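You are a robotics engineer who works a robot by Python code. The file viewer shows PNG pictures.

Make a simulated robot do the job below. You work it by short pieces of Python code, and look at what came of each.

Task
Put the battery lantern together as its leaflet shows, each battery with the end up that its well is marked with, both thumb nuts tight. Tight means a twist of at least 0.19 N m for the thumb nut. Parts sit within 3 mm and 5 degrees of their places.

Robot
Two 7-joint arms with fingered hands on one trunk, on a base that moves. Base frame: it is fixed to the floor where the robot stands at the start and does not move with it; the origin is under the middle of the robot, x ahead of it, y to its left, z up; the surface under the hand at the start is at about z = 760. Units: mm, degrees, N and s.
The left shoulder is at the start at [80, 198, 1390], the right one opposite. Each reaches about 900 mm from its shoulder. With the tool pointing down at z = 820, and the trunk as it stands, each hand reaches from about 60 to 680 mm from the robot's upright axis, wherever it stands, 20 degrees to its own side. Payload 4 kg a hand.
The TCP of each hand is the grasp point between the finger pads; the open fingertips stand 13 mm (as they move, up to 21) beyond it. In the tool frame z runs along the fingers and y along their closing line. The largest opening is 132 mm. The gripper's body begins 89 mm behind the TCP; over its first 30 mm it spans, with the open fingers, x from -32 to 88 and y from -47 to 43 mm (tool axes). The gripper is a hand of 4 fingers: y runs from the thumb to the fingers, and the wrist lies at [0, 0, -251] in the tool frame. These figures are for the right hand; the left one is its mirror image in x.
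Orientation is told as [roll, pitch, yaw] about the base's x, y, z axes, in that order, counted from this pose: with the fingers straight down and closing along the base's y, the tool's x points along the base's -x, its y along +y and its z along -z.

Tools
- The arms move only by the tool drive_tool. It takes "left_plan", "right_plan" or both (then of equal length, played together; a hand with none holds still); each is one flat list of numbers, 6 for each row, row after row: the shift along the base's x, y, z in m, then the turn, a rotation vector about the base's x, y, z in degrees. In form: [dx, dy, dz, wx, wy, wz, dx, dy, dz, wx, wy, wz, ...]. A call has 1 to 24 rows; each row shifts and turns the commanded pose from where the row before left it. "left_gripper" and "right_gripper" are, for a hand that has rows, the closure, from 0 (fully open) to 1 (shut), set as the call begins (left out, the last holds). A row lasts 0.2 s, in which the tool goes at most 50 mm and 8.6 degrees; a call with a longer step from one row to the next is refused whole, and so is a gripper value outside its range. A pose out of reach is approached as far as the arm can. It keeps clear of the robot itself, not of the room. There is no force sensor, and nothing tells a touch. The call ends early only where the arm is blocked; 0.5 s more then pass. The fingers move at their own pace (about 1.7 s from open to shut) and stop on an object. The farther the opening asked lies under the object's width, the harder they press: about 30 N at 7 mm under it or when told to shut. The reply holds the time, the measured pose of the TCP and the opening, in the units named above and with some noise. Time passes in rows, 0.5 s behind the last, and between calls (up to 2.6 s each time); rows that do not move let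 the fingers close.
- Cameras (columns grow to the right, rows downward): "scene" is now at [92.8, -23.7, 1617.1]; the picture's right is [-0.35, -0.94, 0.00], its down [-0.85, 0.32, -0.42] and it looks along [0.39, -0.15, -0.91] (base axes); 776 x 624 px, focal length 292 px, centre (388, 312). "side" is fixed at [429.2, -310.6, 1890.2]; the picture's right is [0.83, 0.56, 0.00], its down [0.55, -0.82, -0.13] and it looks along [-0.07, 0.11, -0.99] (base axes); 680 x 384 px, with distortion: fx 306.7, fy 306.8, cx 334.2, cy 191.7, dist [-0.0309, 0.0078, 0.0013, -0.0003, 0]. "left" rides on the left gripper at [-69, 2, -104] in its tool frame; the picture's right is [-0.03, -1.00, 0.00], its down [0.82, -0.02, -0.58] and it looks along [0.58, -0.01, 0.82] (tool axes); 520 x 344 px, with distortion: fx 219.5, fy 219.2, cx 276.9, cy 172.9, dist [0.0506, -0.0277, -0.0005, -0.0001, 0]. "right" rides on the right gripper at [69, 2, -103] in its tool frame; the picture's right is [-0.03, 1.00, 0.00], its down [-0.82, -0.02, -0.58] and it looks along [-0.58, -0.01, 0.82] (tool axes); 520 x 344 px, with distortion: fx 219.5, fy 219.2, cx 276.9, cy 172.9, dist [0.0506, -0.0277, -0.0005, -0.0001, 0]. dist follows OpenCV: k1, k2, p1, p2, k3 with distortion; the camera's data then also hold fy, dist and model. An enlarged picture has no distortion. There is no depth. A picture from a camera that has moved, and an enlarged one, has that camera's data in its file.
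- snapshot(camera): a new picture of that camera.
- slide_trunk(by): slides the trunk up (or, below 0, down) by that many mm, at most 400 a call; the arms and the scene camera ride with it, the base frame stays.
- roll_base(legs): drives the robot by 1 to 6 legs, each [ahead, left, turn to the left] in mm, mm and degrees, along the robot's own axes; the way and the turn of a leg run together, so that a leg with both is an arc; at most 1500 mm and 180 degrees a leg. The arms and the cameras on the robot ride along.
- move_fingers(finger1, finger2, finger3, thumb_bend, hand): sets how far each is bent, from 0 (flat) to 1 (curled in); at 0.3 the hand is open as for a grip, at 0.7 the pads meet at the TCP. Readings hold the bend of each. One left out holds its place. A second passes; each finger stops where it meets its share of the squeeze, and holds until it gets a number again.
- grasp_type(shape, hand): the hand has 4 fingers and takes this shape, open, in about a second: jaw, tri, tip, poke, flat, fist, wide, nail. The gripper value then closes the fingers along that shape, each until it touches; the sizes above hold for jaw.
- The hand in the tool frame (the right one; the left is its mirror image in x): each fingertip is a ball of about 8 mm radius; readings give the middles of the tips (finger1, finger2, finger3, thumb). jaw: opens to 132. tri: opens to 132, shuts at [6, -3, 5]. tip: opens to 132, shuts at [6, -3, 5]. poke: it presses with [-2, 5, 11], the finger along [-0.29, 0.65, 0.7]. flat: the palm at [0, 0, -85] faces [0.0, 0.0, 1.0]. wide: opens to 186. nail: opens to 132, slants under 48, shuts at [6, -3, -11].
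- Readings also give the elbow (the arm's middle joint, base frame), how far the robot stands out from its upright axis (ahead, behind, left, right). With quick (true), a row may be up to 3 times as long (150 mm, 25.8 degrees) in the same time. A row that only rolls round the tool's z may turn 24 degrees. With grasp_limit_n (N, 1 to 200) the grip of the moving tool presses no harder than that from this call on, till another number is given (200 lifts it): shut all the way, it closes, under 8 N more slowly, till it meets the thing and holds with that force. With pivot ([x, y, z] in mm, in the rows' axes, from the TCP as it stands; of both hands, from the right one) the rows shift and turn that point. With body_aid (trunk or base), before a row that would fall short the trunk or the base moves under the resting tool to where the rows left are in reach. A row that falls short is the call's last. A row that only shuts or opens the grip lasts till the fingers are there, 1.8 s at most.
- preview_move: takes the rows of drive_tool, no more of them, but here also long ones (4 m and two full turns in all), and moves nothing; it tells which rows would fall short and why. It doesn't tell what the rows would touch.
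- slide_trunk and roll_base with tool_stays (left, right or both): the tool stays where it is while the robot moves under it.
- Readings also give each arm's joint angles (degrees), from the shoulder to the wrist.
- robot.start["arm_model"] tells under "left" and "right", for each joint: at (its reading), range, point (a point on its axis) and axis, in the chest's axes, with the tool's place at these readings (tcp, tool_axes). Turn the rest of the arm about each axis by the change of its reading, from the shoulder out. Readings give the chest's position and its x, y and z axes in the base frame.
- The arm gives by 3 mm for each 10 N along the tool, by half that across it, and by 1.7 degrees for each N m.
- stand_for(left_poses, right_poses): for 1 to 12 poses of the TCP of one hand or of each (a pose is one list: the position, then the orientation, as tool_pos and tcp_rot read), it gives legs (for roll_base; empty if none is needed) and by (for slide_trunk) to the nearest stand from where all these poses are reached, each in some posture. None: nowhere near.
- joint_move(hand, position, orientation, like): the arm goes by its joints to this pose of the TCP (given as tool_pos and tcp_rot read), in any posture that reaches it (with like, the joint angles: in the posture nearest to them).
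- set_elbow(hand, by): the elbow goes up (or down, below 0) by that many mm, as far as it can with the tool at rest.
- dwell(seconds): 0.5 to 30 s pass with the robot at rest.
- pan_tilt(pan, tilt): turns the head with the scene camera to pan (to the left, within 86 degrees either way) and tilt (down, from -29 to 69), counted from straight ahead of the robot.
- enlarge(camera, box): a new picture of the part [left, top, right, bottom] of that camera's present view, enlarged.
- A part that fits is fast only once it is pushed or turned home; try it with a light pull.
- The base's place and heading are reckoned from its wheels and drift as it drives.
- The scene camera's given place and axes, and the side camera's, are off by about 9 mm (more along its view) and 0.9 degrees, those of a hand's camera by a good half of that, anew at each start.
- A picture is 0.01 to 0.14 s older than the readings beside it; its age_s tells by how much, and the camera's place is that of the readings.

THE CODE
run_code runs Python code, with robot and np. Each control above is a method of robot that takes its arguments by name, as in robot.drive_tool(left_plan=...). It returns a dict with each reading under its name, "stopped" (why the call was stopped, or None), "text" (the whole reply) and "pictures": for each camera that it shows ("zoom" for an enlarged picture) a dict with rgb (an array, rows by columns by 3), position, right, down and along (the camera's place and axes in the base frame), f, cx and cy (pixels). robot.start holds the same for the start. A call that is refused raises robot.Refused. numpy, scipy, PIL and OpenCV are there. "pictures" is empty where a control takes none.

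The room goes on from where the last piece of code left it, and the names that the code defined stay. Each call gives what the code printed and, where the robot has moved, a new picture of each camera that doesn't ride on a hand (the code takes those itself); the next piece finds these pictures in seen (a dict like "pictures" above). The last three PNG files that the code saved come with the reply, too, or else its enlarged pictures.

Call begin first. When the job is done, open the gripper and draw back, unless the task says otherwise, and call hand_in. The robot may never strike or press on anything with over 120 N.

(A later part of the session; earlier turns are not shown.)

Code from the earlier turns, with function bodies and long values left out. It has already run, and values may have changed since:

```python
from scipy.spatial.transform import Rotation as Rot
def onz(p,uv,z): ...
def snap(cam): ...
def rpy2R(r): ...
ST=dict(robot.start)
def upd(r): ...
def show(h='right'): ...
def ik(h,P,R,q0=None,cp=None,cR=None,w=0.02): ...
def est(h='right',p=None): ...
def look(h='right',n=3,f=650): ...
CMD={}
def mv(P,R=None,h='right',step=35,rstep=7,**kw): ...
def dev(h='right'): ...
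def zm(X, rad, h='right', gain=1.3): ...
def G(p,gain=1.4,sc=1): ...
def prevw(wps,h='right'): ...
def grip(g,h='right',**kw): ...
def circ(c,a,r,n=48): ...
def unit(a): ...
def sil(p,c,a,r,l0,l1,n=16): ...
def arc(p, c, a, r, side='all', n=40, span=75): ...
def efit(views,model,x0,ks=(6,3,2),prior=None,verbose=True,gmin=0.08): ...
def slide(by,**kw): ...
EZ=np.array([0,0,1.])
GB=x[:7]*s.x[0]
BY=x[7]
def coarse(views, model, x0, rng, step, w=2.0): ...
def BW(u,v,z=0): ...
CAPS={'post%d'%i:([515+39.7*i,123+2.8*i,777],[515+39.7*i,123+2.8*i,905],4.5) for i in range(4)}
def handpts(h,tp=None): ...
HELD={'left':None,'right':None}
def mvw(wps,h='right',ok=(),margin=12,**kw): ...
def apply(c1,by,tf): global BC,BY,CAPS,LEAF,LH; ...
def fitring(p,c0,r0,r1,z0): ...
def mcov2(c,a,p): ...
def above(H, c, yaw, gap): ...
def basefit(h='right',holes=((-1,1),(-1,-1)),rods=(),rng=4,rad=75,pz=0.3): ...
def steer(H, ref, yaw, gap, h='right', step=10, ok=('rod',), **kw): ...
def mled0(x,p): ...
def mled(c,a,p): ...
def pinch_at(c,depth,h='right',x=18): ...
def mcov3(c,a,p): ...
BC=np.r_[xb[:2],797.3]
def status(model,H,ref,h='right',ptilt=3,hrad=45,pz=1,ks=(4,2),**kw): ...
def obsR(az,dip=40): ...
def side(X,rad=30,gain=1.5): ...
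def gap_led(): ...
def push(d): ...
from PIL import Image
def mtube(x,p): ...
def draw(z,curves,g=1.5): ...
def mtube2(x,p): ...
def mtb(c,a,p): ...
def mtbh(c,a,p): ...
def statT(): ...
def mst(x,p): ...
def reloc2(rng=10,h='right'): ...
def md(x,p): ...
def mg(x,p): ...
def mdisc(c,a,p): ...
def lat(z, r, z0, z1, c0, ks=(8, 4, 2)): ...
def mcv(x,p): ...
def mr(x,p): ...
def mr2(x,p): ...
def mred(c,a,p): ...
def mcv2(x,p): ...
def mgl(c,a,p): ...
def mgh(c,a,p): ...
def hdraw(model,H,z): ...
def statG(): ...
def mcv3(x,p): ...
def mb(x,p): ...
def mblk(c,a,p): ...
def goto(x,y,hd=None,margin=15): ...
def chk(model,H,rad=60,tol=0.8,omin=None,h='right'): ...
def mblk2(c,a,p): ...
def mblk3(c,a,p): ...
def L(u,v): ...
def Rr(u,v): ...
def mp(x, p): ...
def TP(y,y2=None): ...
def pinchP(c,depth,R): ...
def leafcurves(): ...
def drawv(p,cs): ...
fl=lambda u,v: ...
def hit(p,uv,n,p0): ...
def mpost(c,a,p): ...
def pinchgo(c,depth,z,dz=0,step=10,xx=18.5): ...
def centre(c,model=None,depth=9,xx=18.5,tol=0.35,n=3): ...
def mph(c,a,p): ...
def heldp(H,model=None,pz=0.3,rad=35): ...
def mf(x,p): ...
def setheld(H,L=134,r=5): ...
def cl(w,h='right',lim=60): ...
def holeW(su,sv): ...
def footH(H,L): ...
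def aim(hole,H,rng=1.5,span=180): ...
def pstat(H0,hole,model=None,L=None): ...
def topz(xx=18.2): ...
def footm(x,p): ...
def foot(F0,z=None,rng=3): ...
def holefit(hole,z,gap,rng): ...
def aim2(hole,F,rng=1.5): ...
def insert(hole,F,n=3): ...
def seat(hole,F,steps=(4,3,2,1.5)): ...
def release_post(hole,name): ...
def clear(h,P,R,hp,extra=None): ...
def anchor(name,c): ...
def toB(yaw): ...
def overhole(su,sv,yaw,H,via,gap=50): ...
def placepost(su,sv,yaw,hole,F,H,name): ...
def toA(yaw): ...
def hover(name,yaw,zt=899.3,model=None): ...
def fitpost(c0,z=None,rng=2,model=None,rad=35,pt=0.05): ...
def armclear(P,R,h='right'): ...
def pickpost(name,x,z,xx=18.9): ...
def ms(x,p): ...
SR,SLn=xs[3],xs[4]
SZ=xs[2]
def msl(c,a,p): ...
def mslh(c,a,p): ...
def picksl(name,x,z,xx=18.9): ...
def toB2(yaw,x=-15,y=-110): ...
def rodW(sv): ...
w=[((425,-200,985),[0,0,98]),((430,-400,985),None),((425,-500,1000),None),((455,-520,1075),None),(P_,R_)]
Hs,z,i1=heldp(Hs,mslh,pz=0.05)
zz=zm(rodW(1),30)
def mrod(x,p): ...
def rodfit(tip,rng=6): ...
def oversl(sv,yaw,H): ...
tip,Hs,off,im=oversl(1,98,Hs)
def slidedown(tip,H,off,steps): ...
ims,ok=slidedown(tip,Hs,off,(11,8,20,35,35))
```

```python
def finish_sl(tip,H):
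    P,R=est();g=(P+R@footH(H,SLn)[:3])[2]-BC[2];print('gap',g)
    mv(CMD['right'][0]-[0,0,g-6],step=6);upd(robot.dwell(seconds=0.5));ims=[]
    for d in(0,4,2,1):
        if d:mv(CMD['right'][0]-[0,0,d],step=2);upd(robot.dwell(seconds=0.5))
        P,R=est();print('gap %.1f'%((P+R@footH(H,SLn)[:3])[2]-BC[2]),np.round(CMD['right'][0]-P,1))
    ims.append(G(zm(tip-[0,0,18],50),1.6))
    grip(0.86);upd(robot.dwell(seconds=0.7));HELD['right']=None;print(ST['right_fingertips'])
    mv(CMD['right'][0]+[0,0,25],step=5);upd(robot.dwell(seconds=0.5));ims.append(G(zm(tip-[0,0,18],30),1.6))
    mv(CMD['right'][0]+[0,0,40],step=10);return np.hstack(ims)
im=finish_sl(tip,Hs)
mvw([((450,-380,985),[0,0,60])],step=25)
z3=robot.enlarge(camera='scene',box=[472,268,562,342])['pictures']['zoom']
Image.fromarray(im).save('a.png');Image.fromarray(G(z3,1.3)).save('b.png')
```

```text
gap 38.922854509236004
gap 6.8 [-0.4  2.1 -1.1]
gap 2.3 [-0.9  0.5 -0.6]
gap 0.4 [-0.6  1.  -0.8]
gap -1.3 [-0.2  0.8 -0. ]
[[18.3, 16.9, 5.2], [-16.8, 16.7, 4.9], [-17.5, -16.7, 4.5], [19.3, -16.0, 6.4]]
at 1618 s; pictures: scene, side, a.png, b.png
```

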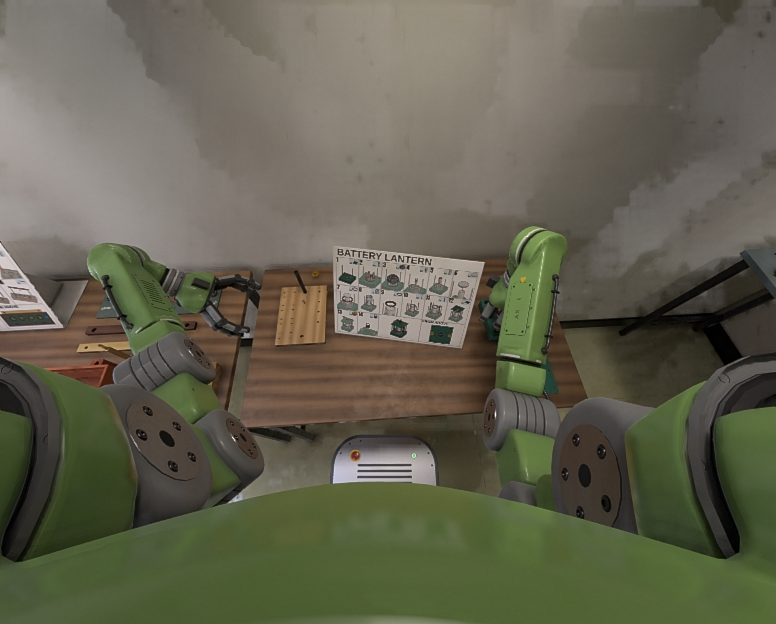

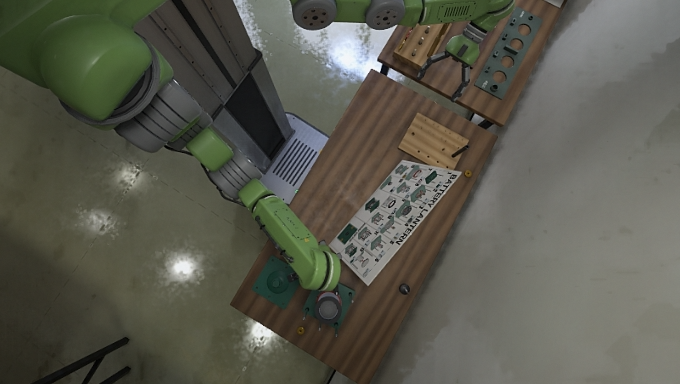

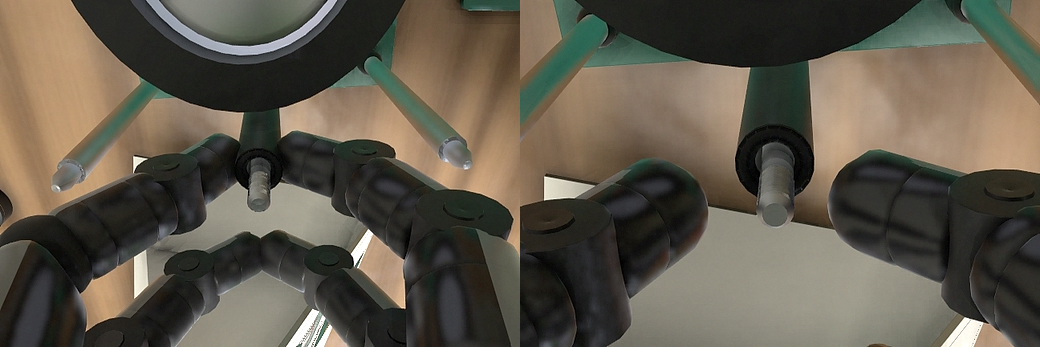

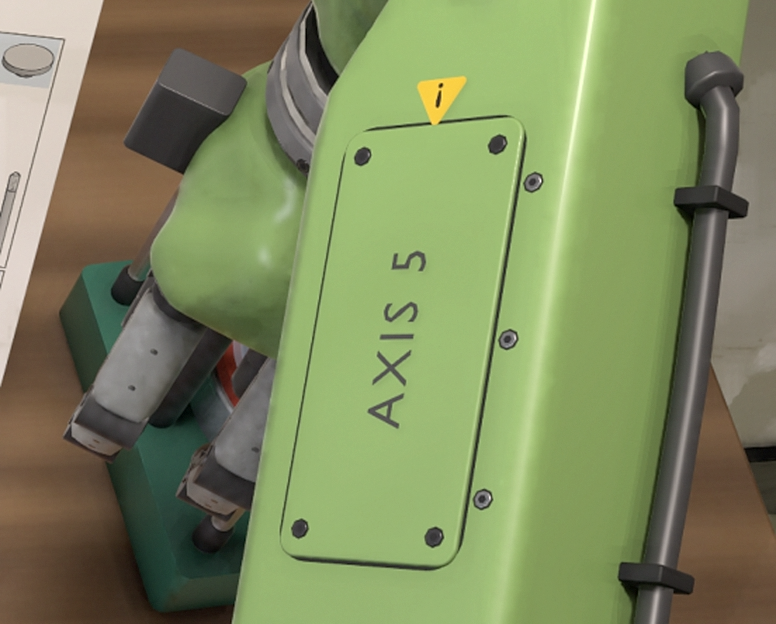

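```python
w=[((440,-200,1010),[0,0,120]),((350,-20,1015),[0,0,165])];cl(w);mvw(w,step=25)
goto(130,-20);slide(-40.)
dB=np.array([-6,0,0]);apply(BC+dB,BY,lambda X:np.array(X,float)+dB)
grip(0.83)
c=np.r_[CAPS['sl1'][0][:2],SZ];R=rpy2R([0,0,175]);P=pinchP(c,9,R)
w=[((520,150,975),R),(P+[0,0,45],R)];cl(w);mvw(w,step=20);upd(robot.dwell(seconds=0.5));show('right');show('left')
x,z,im=fitpost(c,rng=8,model=msl);print(x,x[:3]-c)
Image.fromarray(im).save('a.png')
assert np.abs(x[:3]-c).max()<7.5
Hs,im=picksl('sl1',x,z)
Image.fromarray(im).save('b.png')
```

```text
every row is in reach {'leaflet': 60}
left {}
right {}
base [  -7.  -108.6    1.4] -> [118.5, -22.0, 1.8] None
chest [126.6, -18.9, 1389.5] None
every row is in reach {'leaflet': 45, 'sl1': 26}
right pos [610.2 187.8 941.2] rot [  0.1   0.1 175.2] open 21.6 q [-43.7  33.3  31.   29.7 141.7 115.  -78. ] t 1630.2
left pos [565.9 337.6 966.2] rot [ 0.3 44.9 90.6] open 104.6 q [  40.8    8.    57.3   24.4  109.5 -162.9 -139.5] t 1630.2
[627.1 188.2 898.6  -0.3   0. ] [-0.4  2.3  0. ]
anchor [-0.4  2.3  0. ]
{}
  in tool [18.9 -0.4 -2.7] lean [-0.3  0. ]
[[18.5, 12.8, 4.6], [-18.5, 5.0, 3.6], [-17.2, -4.6, 3.8], [18.5, -11.7, 4.8]]
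held [18.3   0.63 -2.73 -0.25  0.39] 1.95
held [18.27  0.7  -2.73 -0.46  0.86] 1.95
held [18.29  0.69 -2.73 -0.28  0.24] 1.99
at 1640 s; pictures: scene, side, a.png, b.png
```

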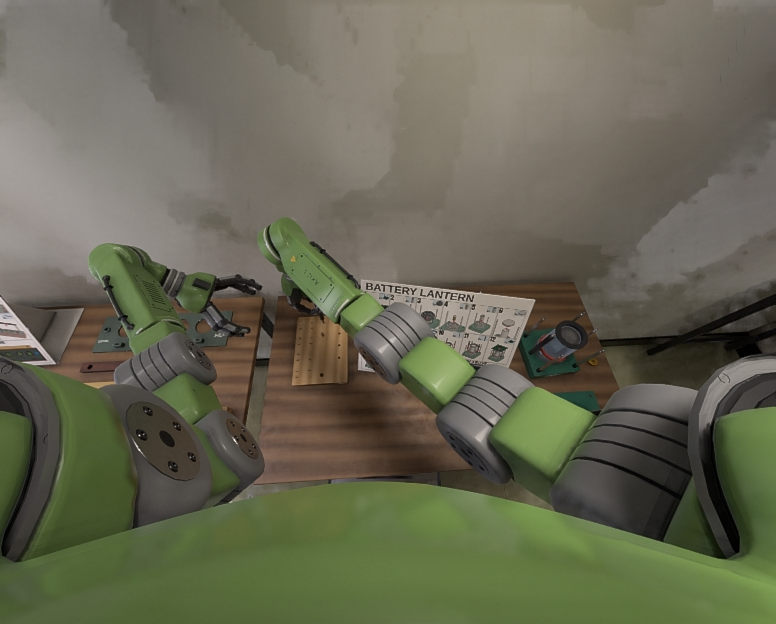

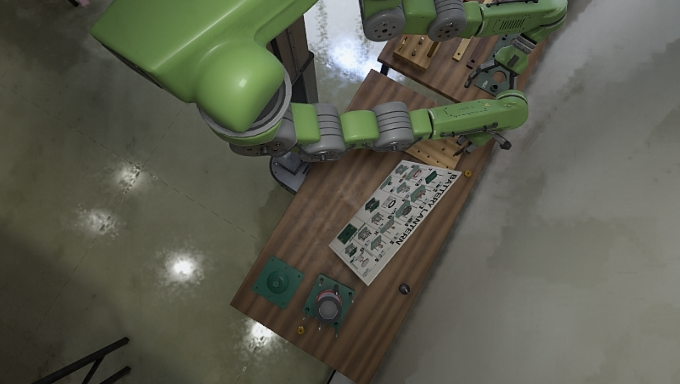

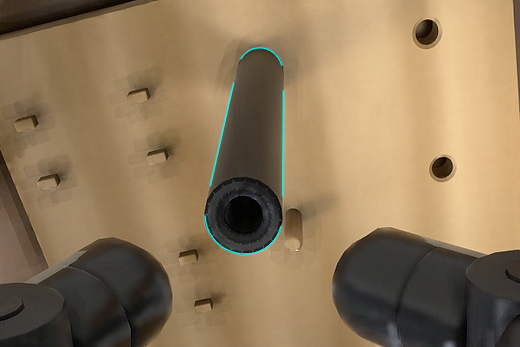

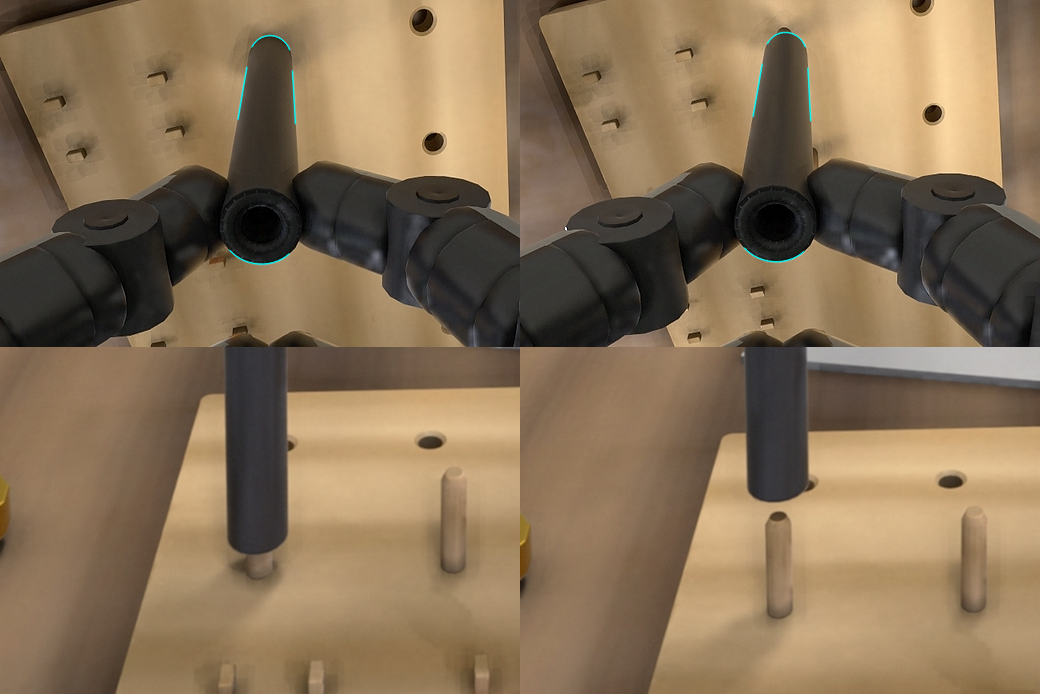

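```python
CAPS['peg0']=(np.array([583,184,777.]),np.array([583,184,800.]),3);CAPS['peg1']=(np.array([627,188,777.]),np.array([627,188,800.]),3)
mv(CMD['right'][0]+[0,0,20],step=8)
toB2(100,x=0,y=-115)
up_=ST['trunk travel left (down, up)'][1]
if up_>12: slide(float(up_-5))
dB=np.array([6,-2,0]);apply(BC+dB,BY,lambda X:np.array(X,float)+dB)
P_,R_=above(footH(Hs,SLn),rodW(-1),-82,30);print(P_)
w=[((430,-200,985),[0,0,50]),((435,-400,985),[0,0,0]),((425,-520,1000),[0,0,-40]),((455,-590,1075),[0,0,-82]),(P_,R_)];cl(w)
mvw(w,step=20);upd(robot.dwell(seconds=0.7));show('right')
Hs,z,im=heldp(Hs,mslh,pz=0.05)
tip,Hs,off,im=oversl(-1,-82,Hs)
Image.fromarray(im).save('a.png')
```

```text
every row is in reach {'leaflet': 22, 'peg0': 49, 'peg1': 32}
left {}
right {'leaflet': 50}
base [118.5 -22.    1.8] -> [4.3, -109.7, 1.7] None
chest [8.9, -109.0, 1425.6] None
[ 557.7 -575.4 1088.2]
every row is in reach {'leaflet': 55, 'lp_nl': 58, 'lp_nr': 31, 'rod-1': 30, 'lan': 50}
right pos [ 558.4 -574.9 1089.1] rot [  0.3  -0.4 -82.3] open 4.0 q [ 31.8  23.4  47.5  41.8 121.  146.5  83.1] t 1661.1
held [18.45  1.27 -2.73  0.07  1.26] 1.61
tip moved [2.7 0.3 0. ]
held [18.47  1.23 -2.73  0.07  1.26] 1.58
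held [18.52  1.16 -2.73  0.09  0.73] 1.59
bottom-tip [ 0.6 -1.1  8.9]
at 1666 s; pictures: scene, side, a.png
```

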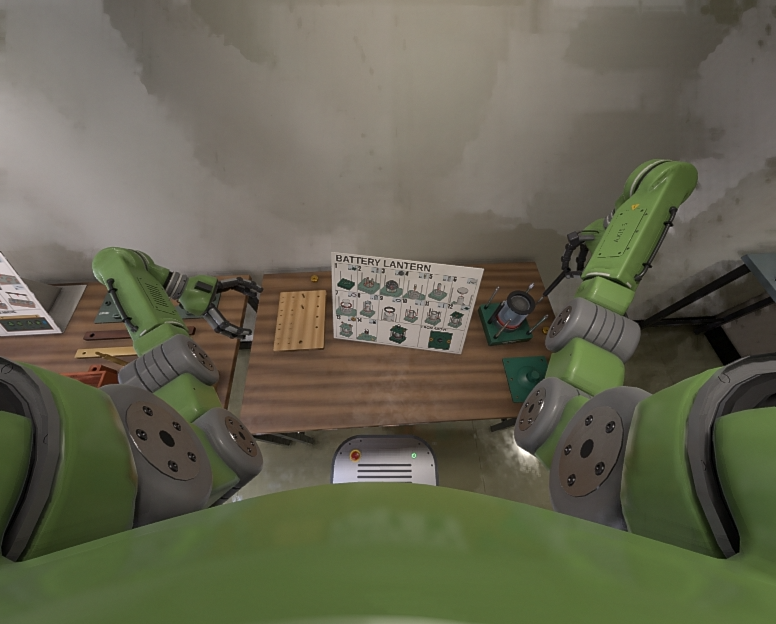

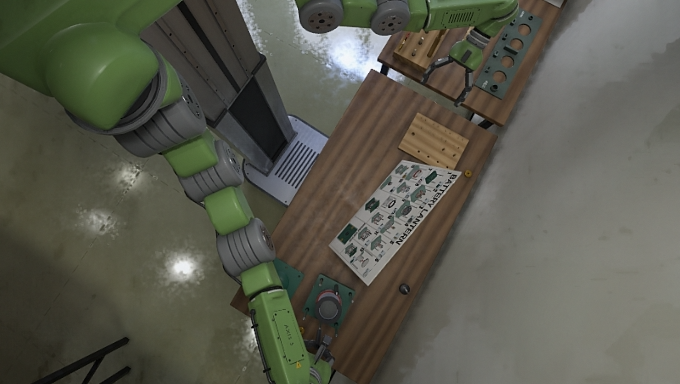

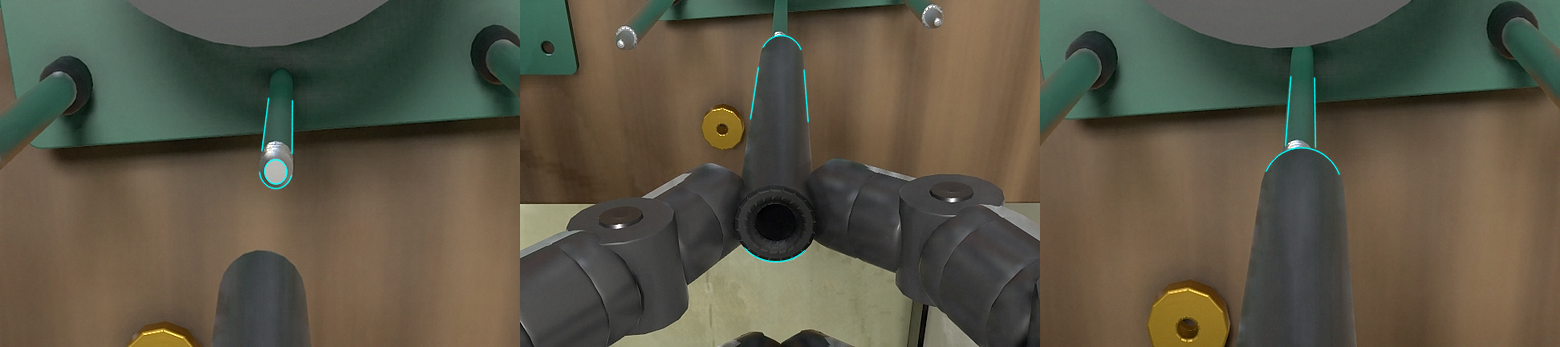

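```python
ims,ok=slidedown(tip,Hs,off*1.3,(12.5,8,20,35,35))
Image.fromarray(np.hstack(ims[:1]+ims[-2:])).save('a.png')
assert ok
im=finish_sl(tip,Hs);Image.fromarray(im).save('b.png')
```

```text
held [18.51  1.16 -2.73  0.07  0.71] 1.53
   bottom above base 135.3 bottom-rod [0.  0.6] top-rod [-1.2  0.5] cmd-meas [-1.   0.9  1.3]
held [18.52  1.16 -2.73  0.08  0.68] 1.49
   bottom above base 126.9 bottom-rod [0.1 0.8] top-rod [-1.2  0.8] cmd-meas [-1.   0.6  1.7]
held [18.52  1.14 -2.73  0.07  0.65] 1.51
   bottom above base 108.1 bottom-rod [0.5 0.6] top-rod [-0.8  0.6] cmd-meas [-1.4  0.7  0.5]
held [18.47  1.18 -2.73 -0.1   1.05] 1.33
   bottom above base 72.3 bottom-rod [1.1 0.3] top-rod [0.7 0.1] cmd-meas [-2.3  0.9  1.3]
held [18.55  1.16 -2.73  0.64  0.94] 0.99
   bottom above base 37.5 bottom-rod [ 0.7 -0.9] top-rod [-0.3  0.4] cmd-meas [-1.4  0.6  1.1]
gap 37.445562217996894
gap 6.4 [-1.7  0.6  0.7]
gap 3.1 [-1.2  0.5  0.1]
gap 1.0 [-0.5  0.4  0.2]
gap -0.7 [-1.3  0.6  0.9]
[[18.4, 17.9, 4.8], [-18.2, 17.0, 5.5], [-18.2, -17.3, 5.3], [18.1, -16.3, 5.3]]
at 1687 s; pictures: scene, side, a.png, b.png
```

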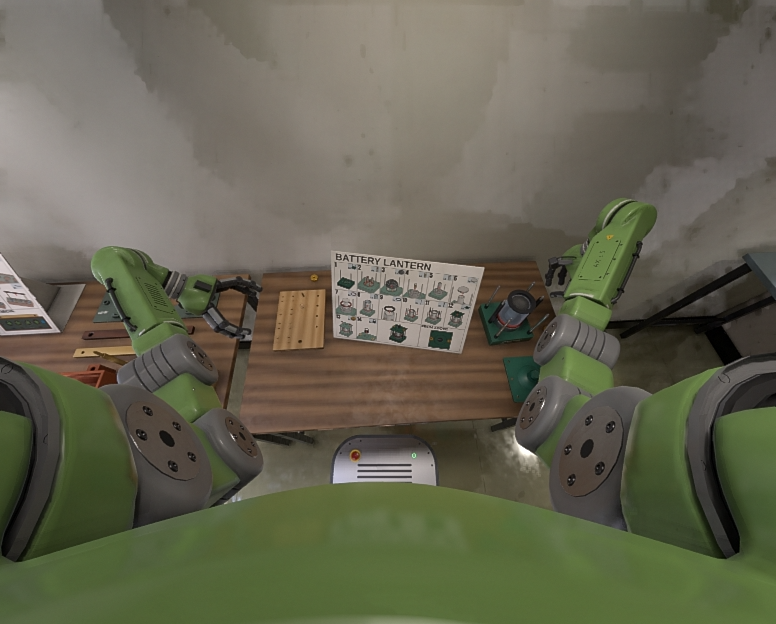

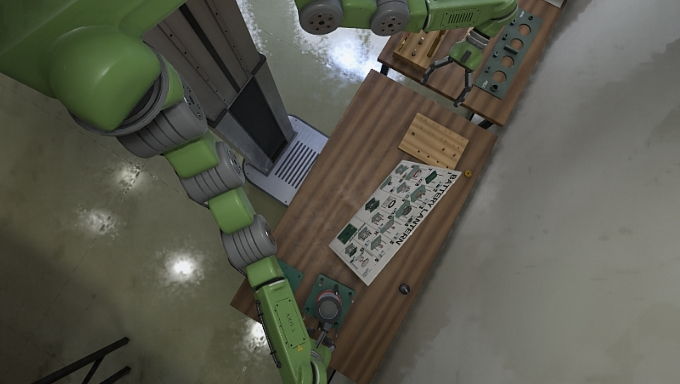

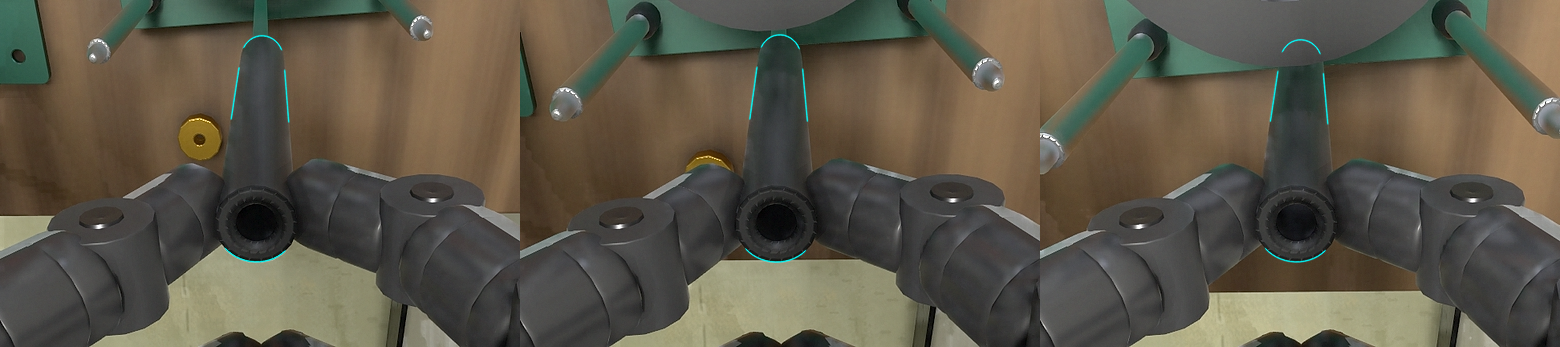

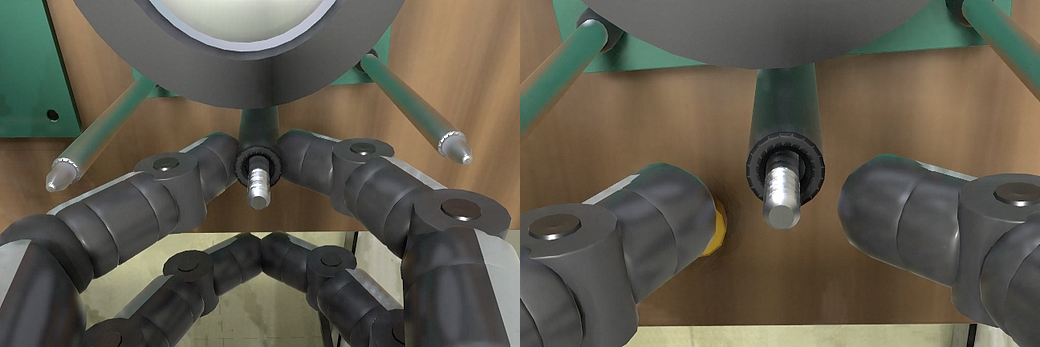

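```python
for sv in(1,-1):CAPS['slv%+d'%sv]=(BW(0,sv*GB[5],5),BW(0,sv*GB[5],118),7)
w=[((540,-590,1030),[0,0,-40]),((430,-650,1040),[0,0,-20])];cl(w);mvw(w,step=25)
w=[((440,260,1000),[0,0,90])];cl(w,'left');mvw(w,'left',step=20);show('left')
goto(120,-20);slide(-45.)
dB=np.array([-7,2,0]);apply(BC+dB,BY,lambda X:np.array(X,float)+dB)
grip(0.65,'left');N2=np.array([712,160,776.])
w=[((660,170,900),None),((690,150,860),None)];cl(w,'left');mvw(w,'left',step=20);upd(robot.dwell(seconds=0.5));show('left');print(ST['left_fingertips'])
zl=zm(N2,25,'left');pl=look('left')
Image.fromarray(G(zl,1.4)).save('a.png');Image.fromarray(G(pl,1.3)).save('b.png')
```

```text
every row is in reach {'lp_fr': 57, 'lp_nr': 52, 'slv-1': 52, 'rod-1': 36, 'lan': 57}
every row is in reach {}
left pos [ 439.1  259.2 1001.5] rot [ 0.2 -0.1 90.3] open 104.6 q [  23.8  -12.6   53.9   72.    61.3 -149.5 -144. ] t 1692.6
left {}
right {}
base [   4.3 -109.8    1.7] -> [117.4, -24.2, 1.8] None
chest [121.3, -24.9, 1390.2] None
every row is in reach {'leaflet': 46, 'wall': 27, 'peg1': 55}
left pos [689.5 151.5 859.8] rot [ 0.2 -0.1 90.3] open 46.6 q [  -4.5   16.3   27.    50.    37.6 -114.2 -139.3] t 1703.2
[[-17.8, 31.0, 4.7], [17.5, 30.8, 4.5], [18.0, -30.8, 4.8], [-17.7, -31.5, 4.6]]
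at 1703 s; pictures: scene, side, a.png, b.png
```

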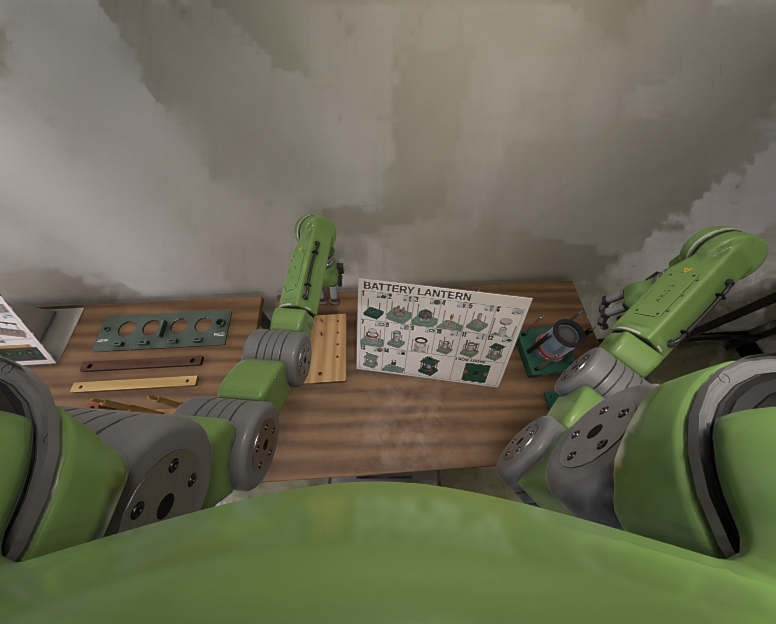

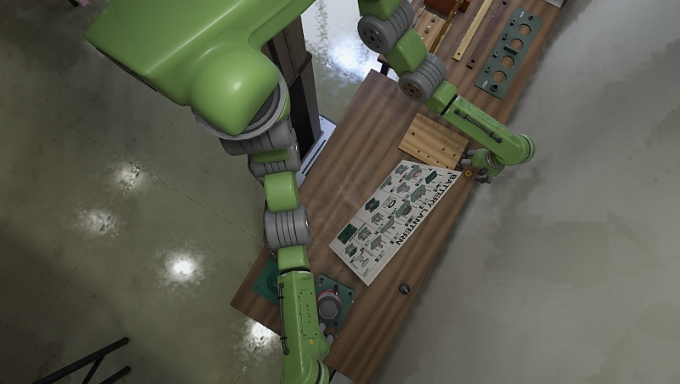

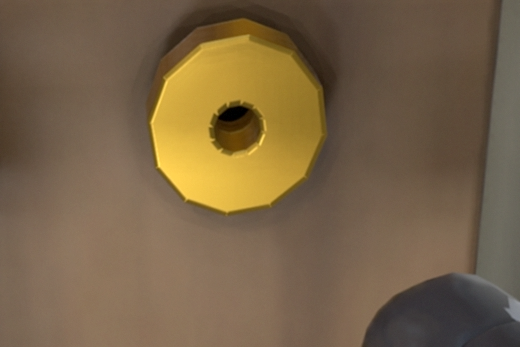

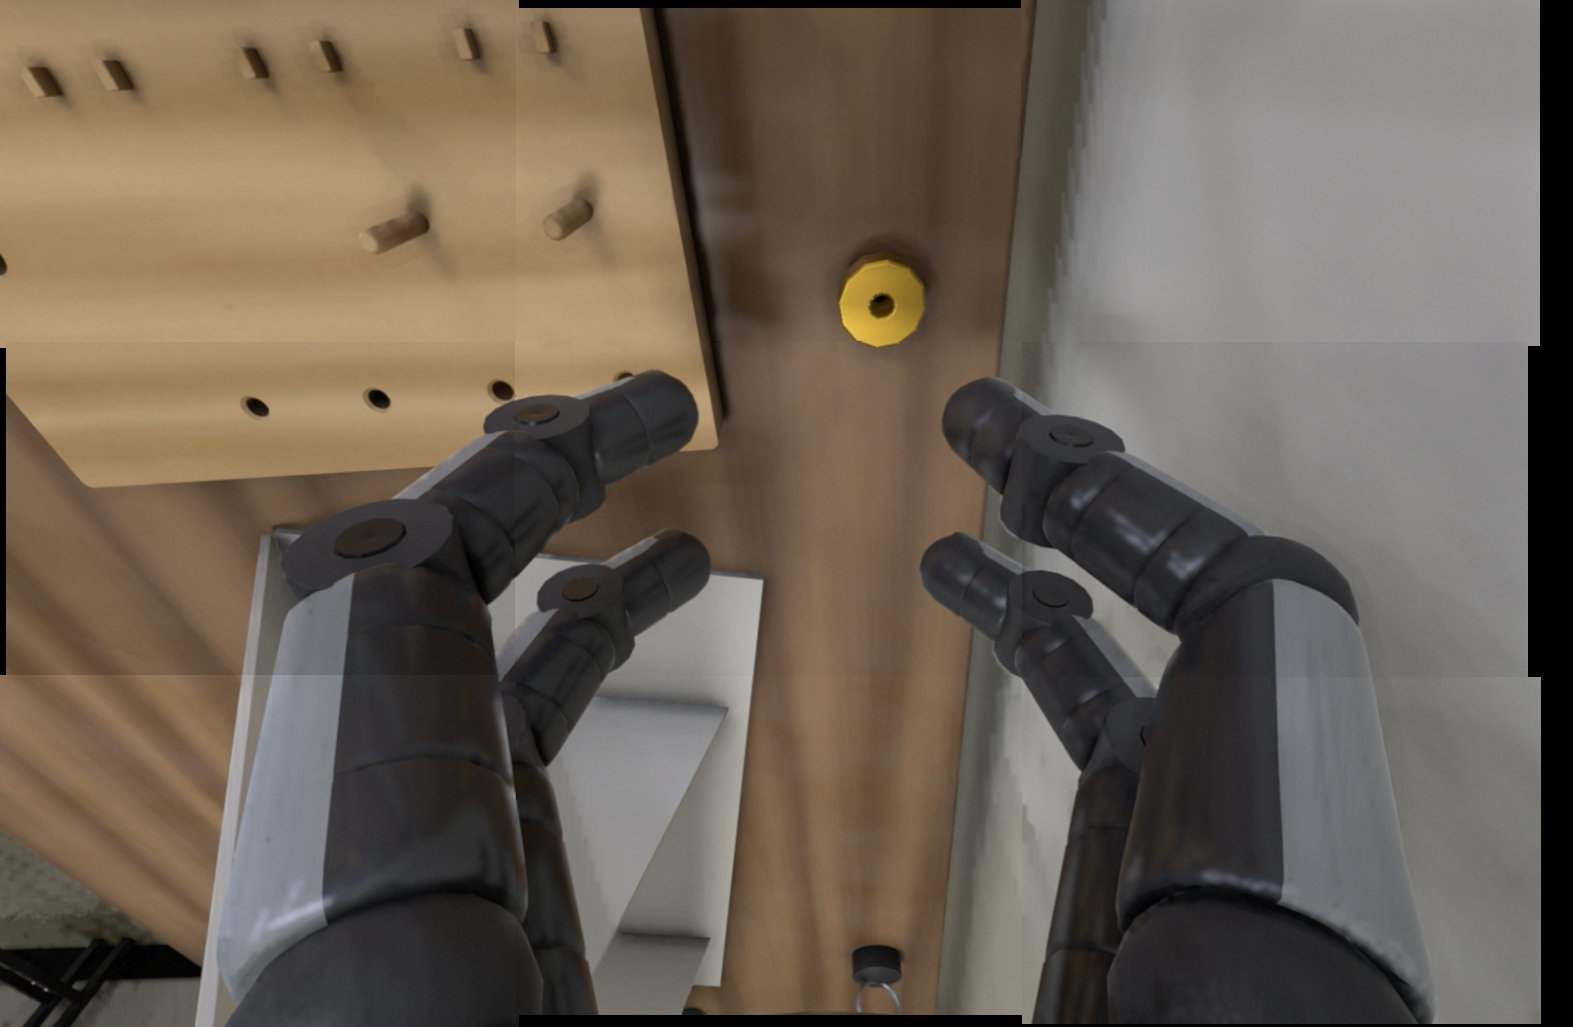

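```python
def poly(c,a,r,th,n=12,k=3):
    a=unit(a);e1=unit(np.array([1.,0,0])-a*a[0]);e2=np.cross(a,e1);o=[]
    for i in range(n):
        t0,t1=np.radians(th+(i-0.5)*360/n),np.radians(th+(i+0.5)*360/n)
        v0=np.array(c)+r*(np.cos(t0)*e1+np.sin(t0)*e2);v1=np.array(c)+r*(np.cos(t1)*e1+np.sin(t1)*e2)
        o.append(v0+(v1-v0)*np.linspace(0.15,0.85,k)[:,None])
    return o
def facing(p,cs,c,lo,hi):
    v=p['position']-np.array(c);v[2]=0;v=unit(v);o=[]
    for s in cs:
        m=s.mean(0)-np.array(c);m[2]=0;an=np.degrees(np.arccos(np.clip(unit(m)@v,-1,1)))
        if lo<=an<=hi:o.append(s)
    return o
def mnut(x,p):
    # x: top centre(3), corner radius, flat-normal angle, head height
    c=np.array(x[:3]);return poly(c-[0,0,0.6],EZ,x[3],x[4],k=4)+[circ(c,EZ,3.75,20)]
n0=onz(zl,(238,126),776);print(n0)
v1=[zl];mv(CMD['left'][0]+[n0[0]-690,n0[1]-18-150,-45],h='left',step=15);upd(robot.dwell(seconds=0.5));v1.append(zm(n0,22,'left'))
x0=np.r_[n0,13.3,0];x0=coarse([v1[0]],mnut,x0,{4:15,3:0.6},0.6);xn=efit(v1,mnut,x0,ks=(10,5,3,2),prior=[9,9,9,2,9])
Image.fromarray(np.hstack([draw(v,mnut(xn,v),1.3) for v in v1])).resize((1560,520)).save('a.png')
```

```text
[708.3 166.5 776. ]
fit [707.92 167.27 779.    12.43  12.28] med 0.37 ok 0.82
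at 1705 s; pictures: scene, side, a.png
```

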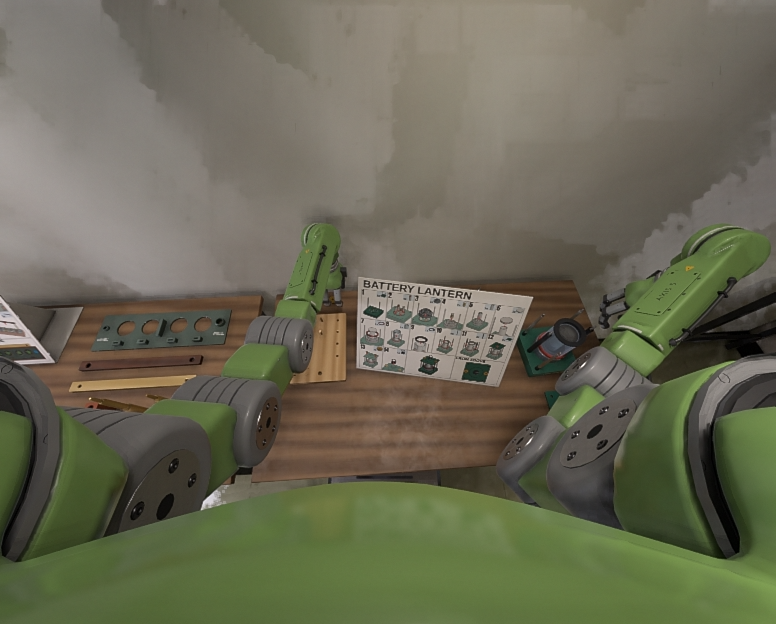

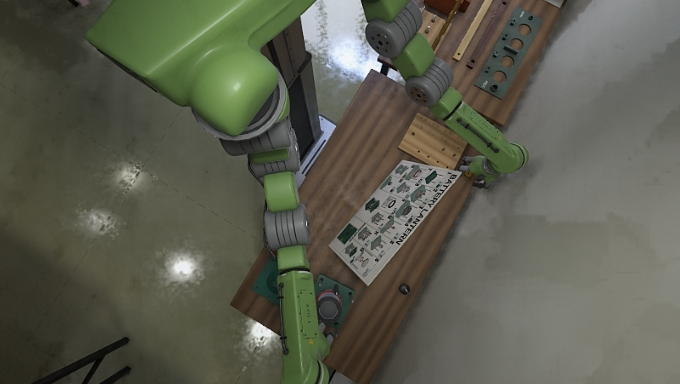

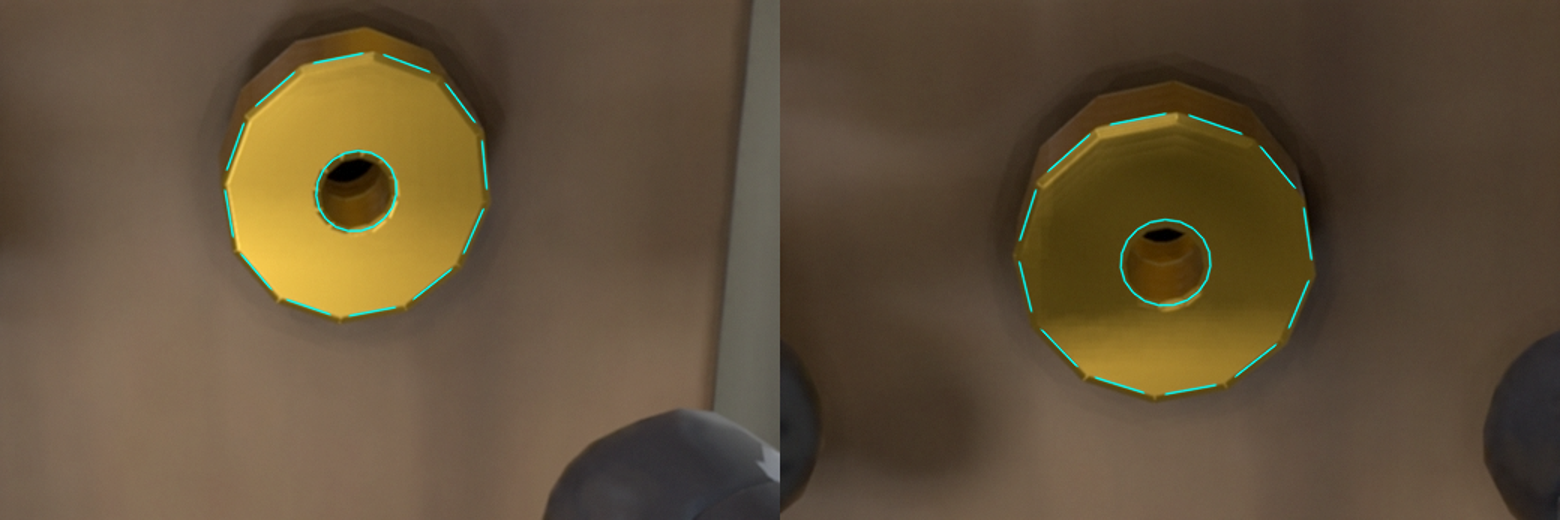

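```python
NR=12.7
def mn(c,a,p,th): return poly(np.array(c)-unit(a)*0.6,a,NR,th,k=4)+[circ(c,a,3.8,20)]
def fitnut(c0,th,h='right',rng=2,pz=0.05,dth=0,rad=22):
    z=zm(c0,rad,h);m=lambda x,p:mn(x[:3],EZ,p,x[3]);x=np.r_[c0,th]
    x=coarse([z],m,x,{0:rng,1:rng},0.6)
    if dth:x=coarse([z],m,x,{3:dth},2)
    x=efit([z],m,x,ks=(5,3,2),prior=[9,9,pz,9],verbose=False);return x,z,draw(z,m(x,z),1.3)
x,z,im=fitnut(np.r_[xn[:2],776.5],xn[4],'left',rng=3);print(x)
grip(0.72,'left');R=rpy2R([0,0,90+x[3]])
def nutP(c,R,h,depth=4,xx=None): return np.array(c)+[0,0,5-depth]-R[:,0]*(xx or (18.7 if h=='right' else -18))
P=nutP(x[:3],R,'left');print({k:round(v) for k,v in clear('left',P,R,handpts('left')).items() if v<40})
mv(CMD['left'][0]+P+[0,0,16]-z['P'],R,h='left',step=8);upd(robot.dwell(seconds=0.5))
x,z,i1=fitnut(x[:3],x[3],'left');print(x,z['R'].T@(x[:3]-z['P']))
mv(CMD['left'][0]+nutP(x[:3],z['R'],'left')-z['P'],h='left',step=5);upd(robot.dwell(seconds=0.5))
x,z,i2=fitnut(x[:3],x[3],'left',pz=2);print(x,z['R'].T@(x[:3]-z['P']),ST['left_fingertips']);show('left')
Image.fromarray(np.hstack([i1,i2,G(zm(x[:3],45,'left'),1.4)])).save('a.png')
```

```text
[708.1 166.3 776.5  11.9]
{'wall': 6, 'table': 2, 'peg1': 37}
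[708.7 165.9 776.5  12.4] [-17.9  -0.3  17.6]
[707.4 166.8 777.4  12.5] [-18.7  -0.6  -1.8] [[-17.8, 26.2, 5.0], [18.0, 27.1, 4.9], [18.8, -26.3, 5.2], [-17.9, -27.1, 4.2]]
left pos [710.2 147.7 774.8] rot [ -1.7   0.1 101.5] open 37.2 q [  -4.8   32.3    8.5   34.2   25.3  -87.5 -139.8] t 1709.8
at 1710 s; pictures: scene, side, a.png
```

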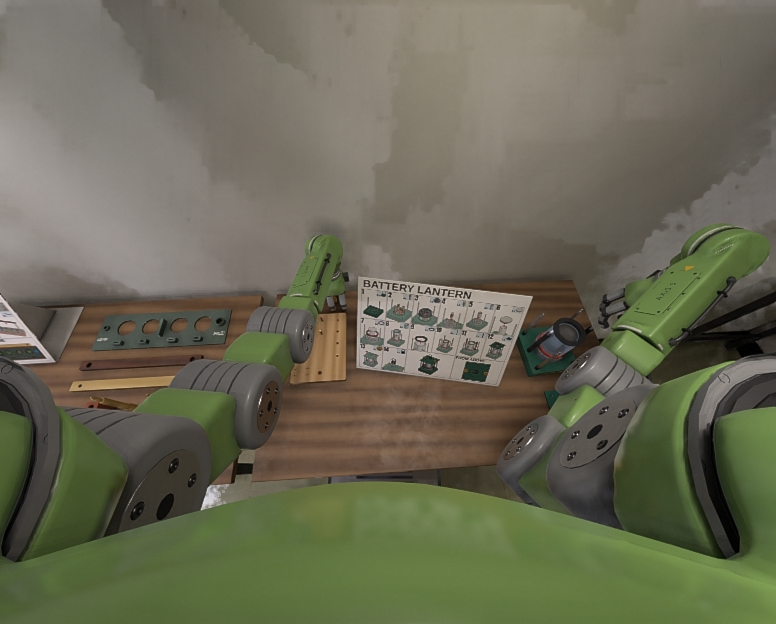

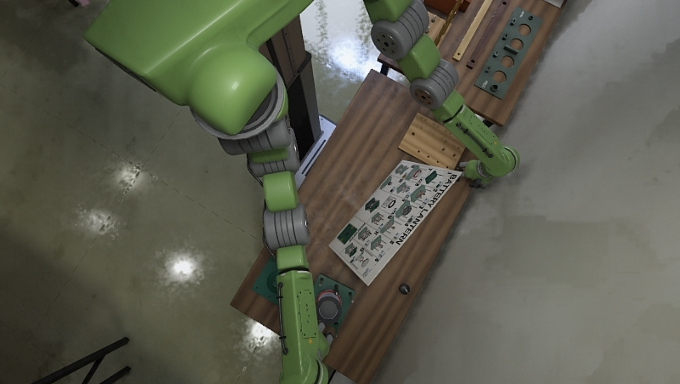

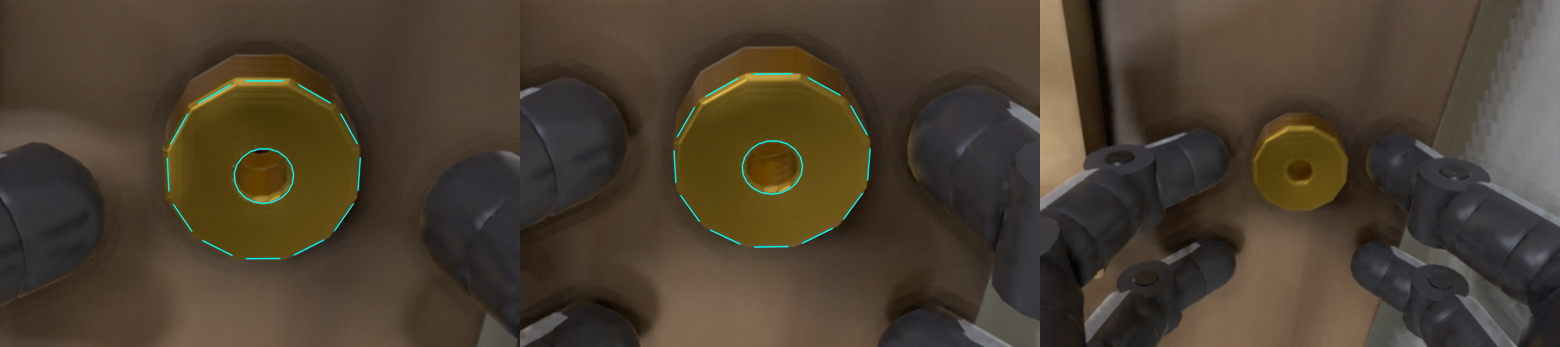

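```python
print('dev before',np.round(dev('left'),2),CMD['left'][0])
zs0=robot.enlarge(camera='side',box=[460,125,550,195])['pictures']['zoom'];zc=robot.enlarge(camera='scene',box=[285,220,375,320])['pictures']['zoom']
mv(CMD['left'][0]+[-3,0,16],h='left',step=8);upd(robot.dwell(seconds=0.5));show('left');print('dev',np.round(dev('left'),2))
mv(CMD['left'][0]+[-14,0,4],h='left',step=8);upd(robot.dwell(seconds=0.5));show('left');print('dev',np.round(dev('left'),2))
Image.fromarray(zs0['rgb']).save('a.png');Image.fromarray(zc['rgb']).save('b.png')
```

```text
dev before [-3.1  0.4 -0.3  0.3 -1.6 -0.4] [713.8 147.9 775.8]
left pos [709.6 150.1 789.1] rot [ -0.1  -0.2 101.6] open 38.0 q [  -4.7   29.8   12.3   36.2   27.7  -93.5 -137.3] t 1711.4
dev [-1.1  1.3 -2.6  0.3 -0.1 -0.3]
left pos [696.9 148.1 796.9] rot [  0.   -0.3 102.1] open 37.4 q [  -4.8   24.1   16.8   40.9   29.8  -98.1 -135. ] t 1712.7
dev [1.2 0.6 0.8 0.2 0.1 0.1]
at 1713 s; pictures: scene, side, a.png, b.png
```

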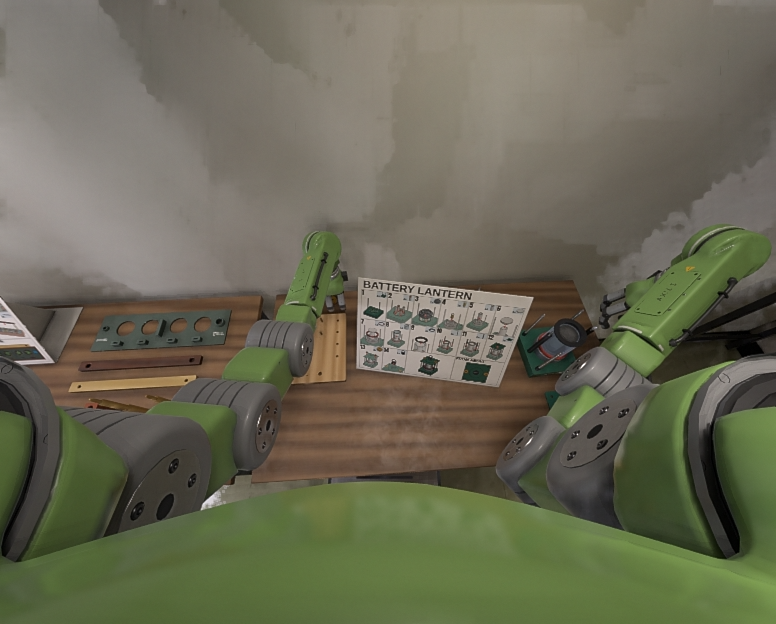

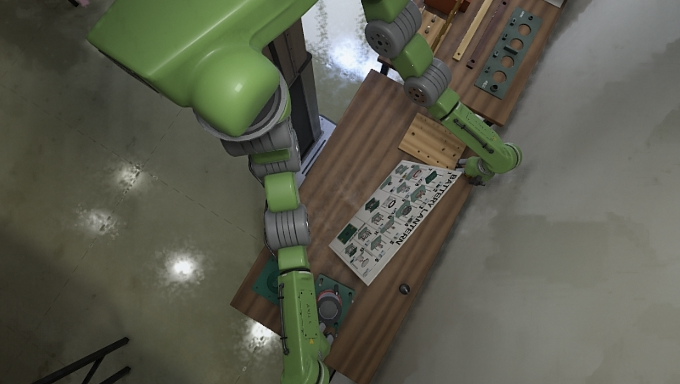

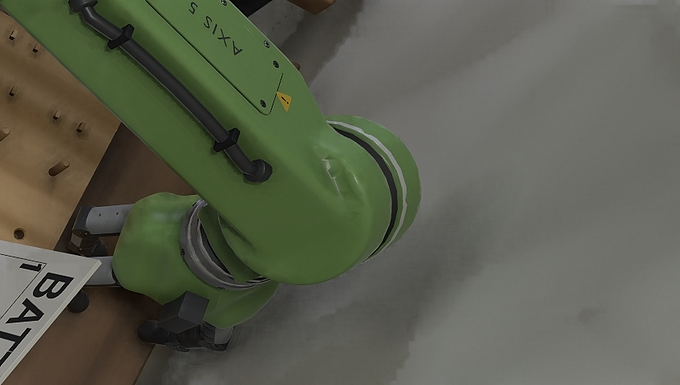

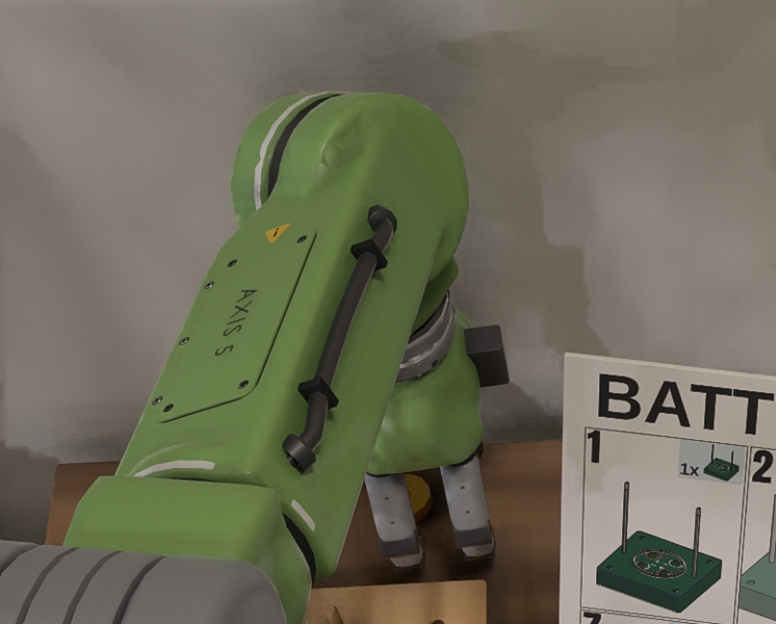

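```python
for zz in(1000,1030,1060):print(zz,onz(zs0,(421,190),zz),onz(zs0,(395,245),zz))
print('knuckle',onz(zs0,(230,340),822))
print([ (k,v) for k,v in ST.items() if 'allow' in k])
N2=np.array([708,166.5,776.5])
def leanR(yaw,lean,h):
    R=rpy2R([0,0,yaw]);cam=R[:,0]*(1 if h=='right' else -1)
    return Rot.from_rotvec(np.radians(lean)*np.cross(EZ,cam)).as_matrix()@R
for yaw in(162.4,192.4):
    R=leanR(yaw,15,'left');P=N2-[0,0,4]-R@[-18,0,5]
    q,e=ik('left',P,R);print(yaw,np.round(P),np.round(q),round(e,1),{k:round(v) for k,v in clear('left',P,R,handpts('left')).items() if v<60})
    print(prevw([((660,160,860),None),((660,160,860),[0,0,yaw]),(P+[0,0,30],R),(P,R)],'left'))
    print(prevw([((660,160,860),None),((660,160,860),[0,0,10]),((660,160,860),[0,0,-80]),((660,160,860),[0,0,yaw]),(P+[0,0,30],R),(P,R)],'left'))
Image.fromarray(snap('left')['rgb']).save('a.png')
```

```text
1000 [ 770.2  182.5 1000. ] [ 773.5  147.6 1000. ]
1030 [ 758.7  165.9 1030. ] [ 761.9  132.1 1030. ]
1060 [ 747.2  149.3 1060. ] [ 750.3  116.7 1060. ]
knuckle [784.3 124.  822. ]
[("right joints allow a turn about the tool's z of", [180.0, -190.0]), ("left joints allow a turn about the tool's z of", [30.0, -310.0])]
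162.4 [723. 162. 782.] [ -1.  15.  19.  47.  28. -80. -87.] 0.0 {'wall': 16, 'table': 3, 'peg0': 57, 'peg1': 43}
every row is in reach
left hand would fall short: row 3, 4, 5 (row 3: joint 7 at its end (1 is at the shoulder); short by 0.0 mm and 41.0 degrees; another posture of the arm reaches the last pose; with body_aid the robot looks for a place from which the rows are in reach)
192.4 [724. 170. 782.] [ -4.  15.  19.  47.  18. -79. -52.] 0.0 {'leaflet': 48, 'wall': 20, 'table': 3, 'peg1': 52}
every row is in reach
left hand would fall short: row 3, 4, 5 (row 3: joint 7 at its end (1 is at the shoulder); short by 0.0 mm and 41.0 degrees; another posture of the arm reaches the last pose; with body_aid the robot looks for a place from which the rows are in reach)
at 1713 s; pictures: scene, side, a.png
```

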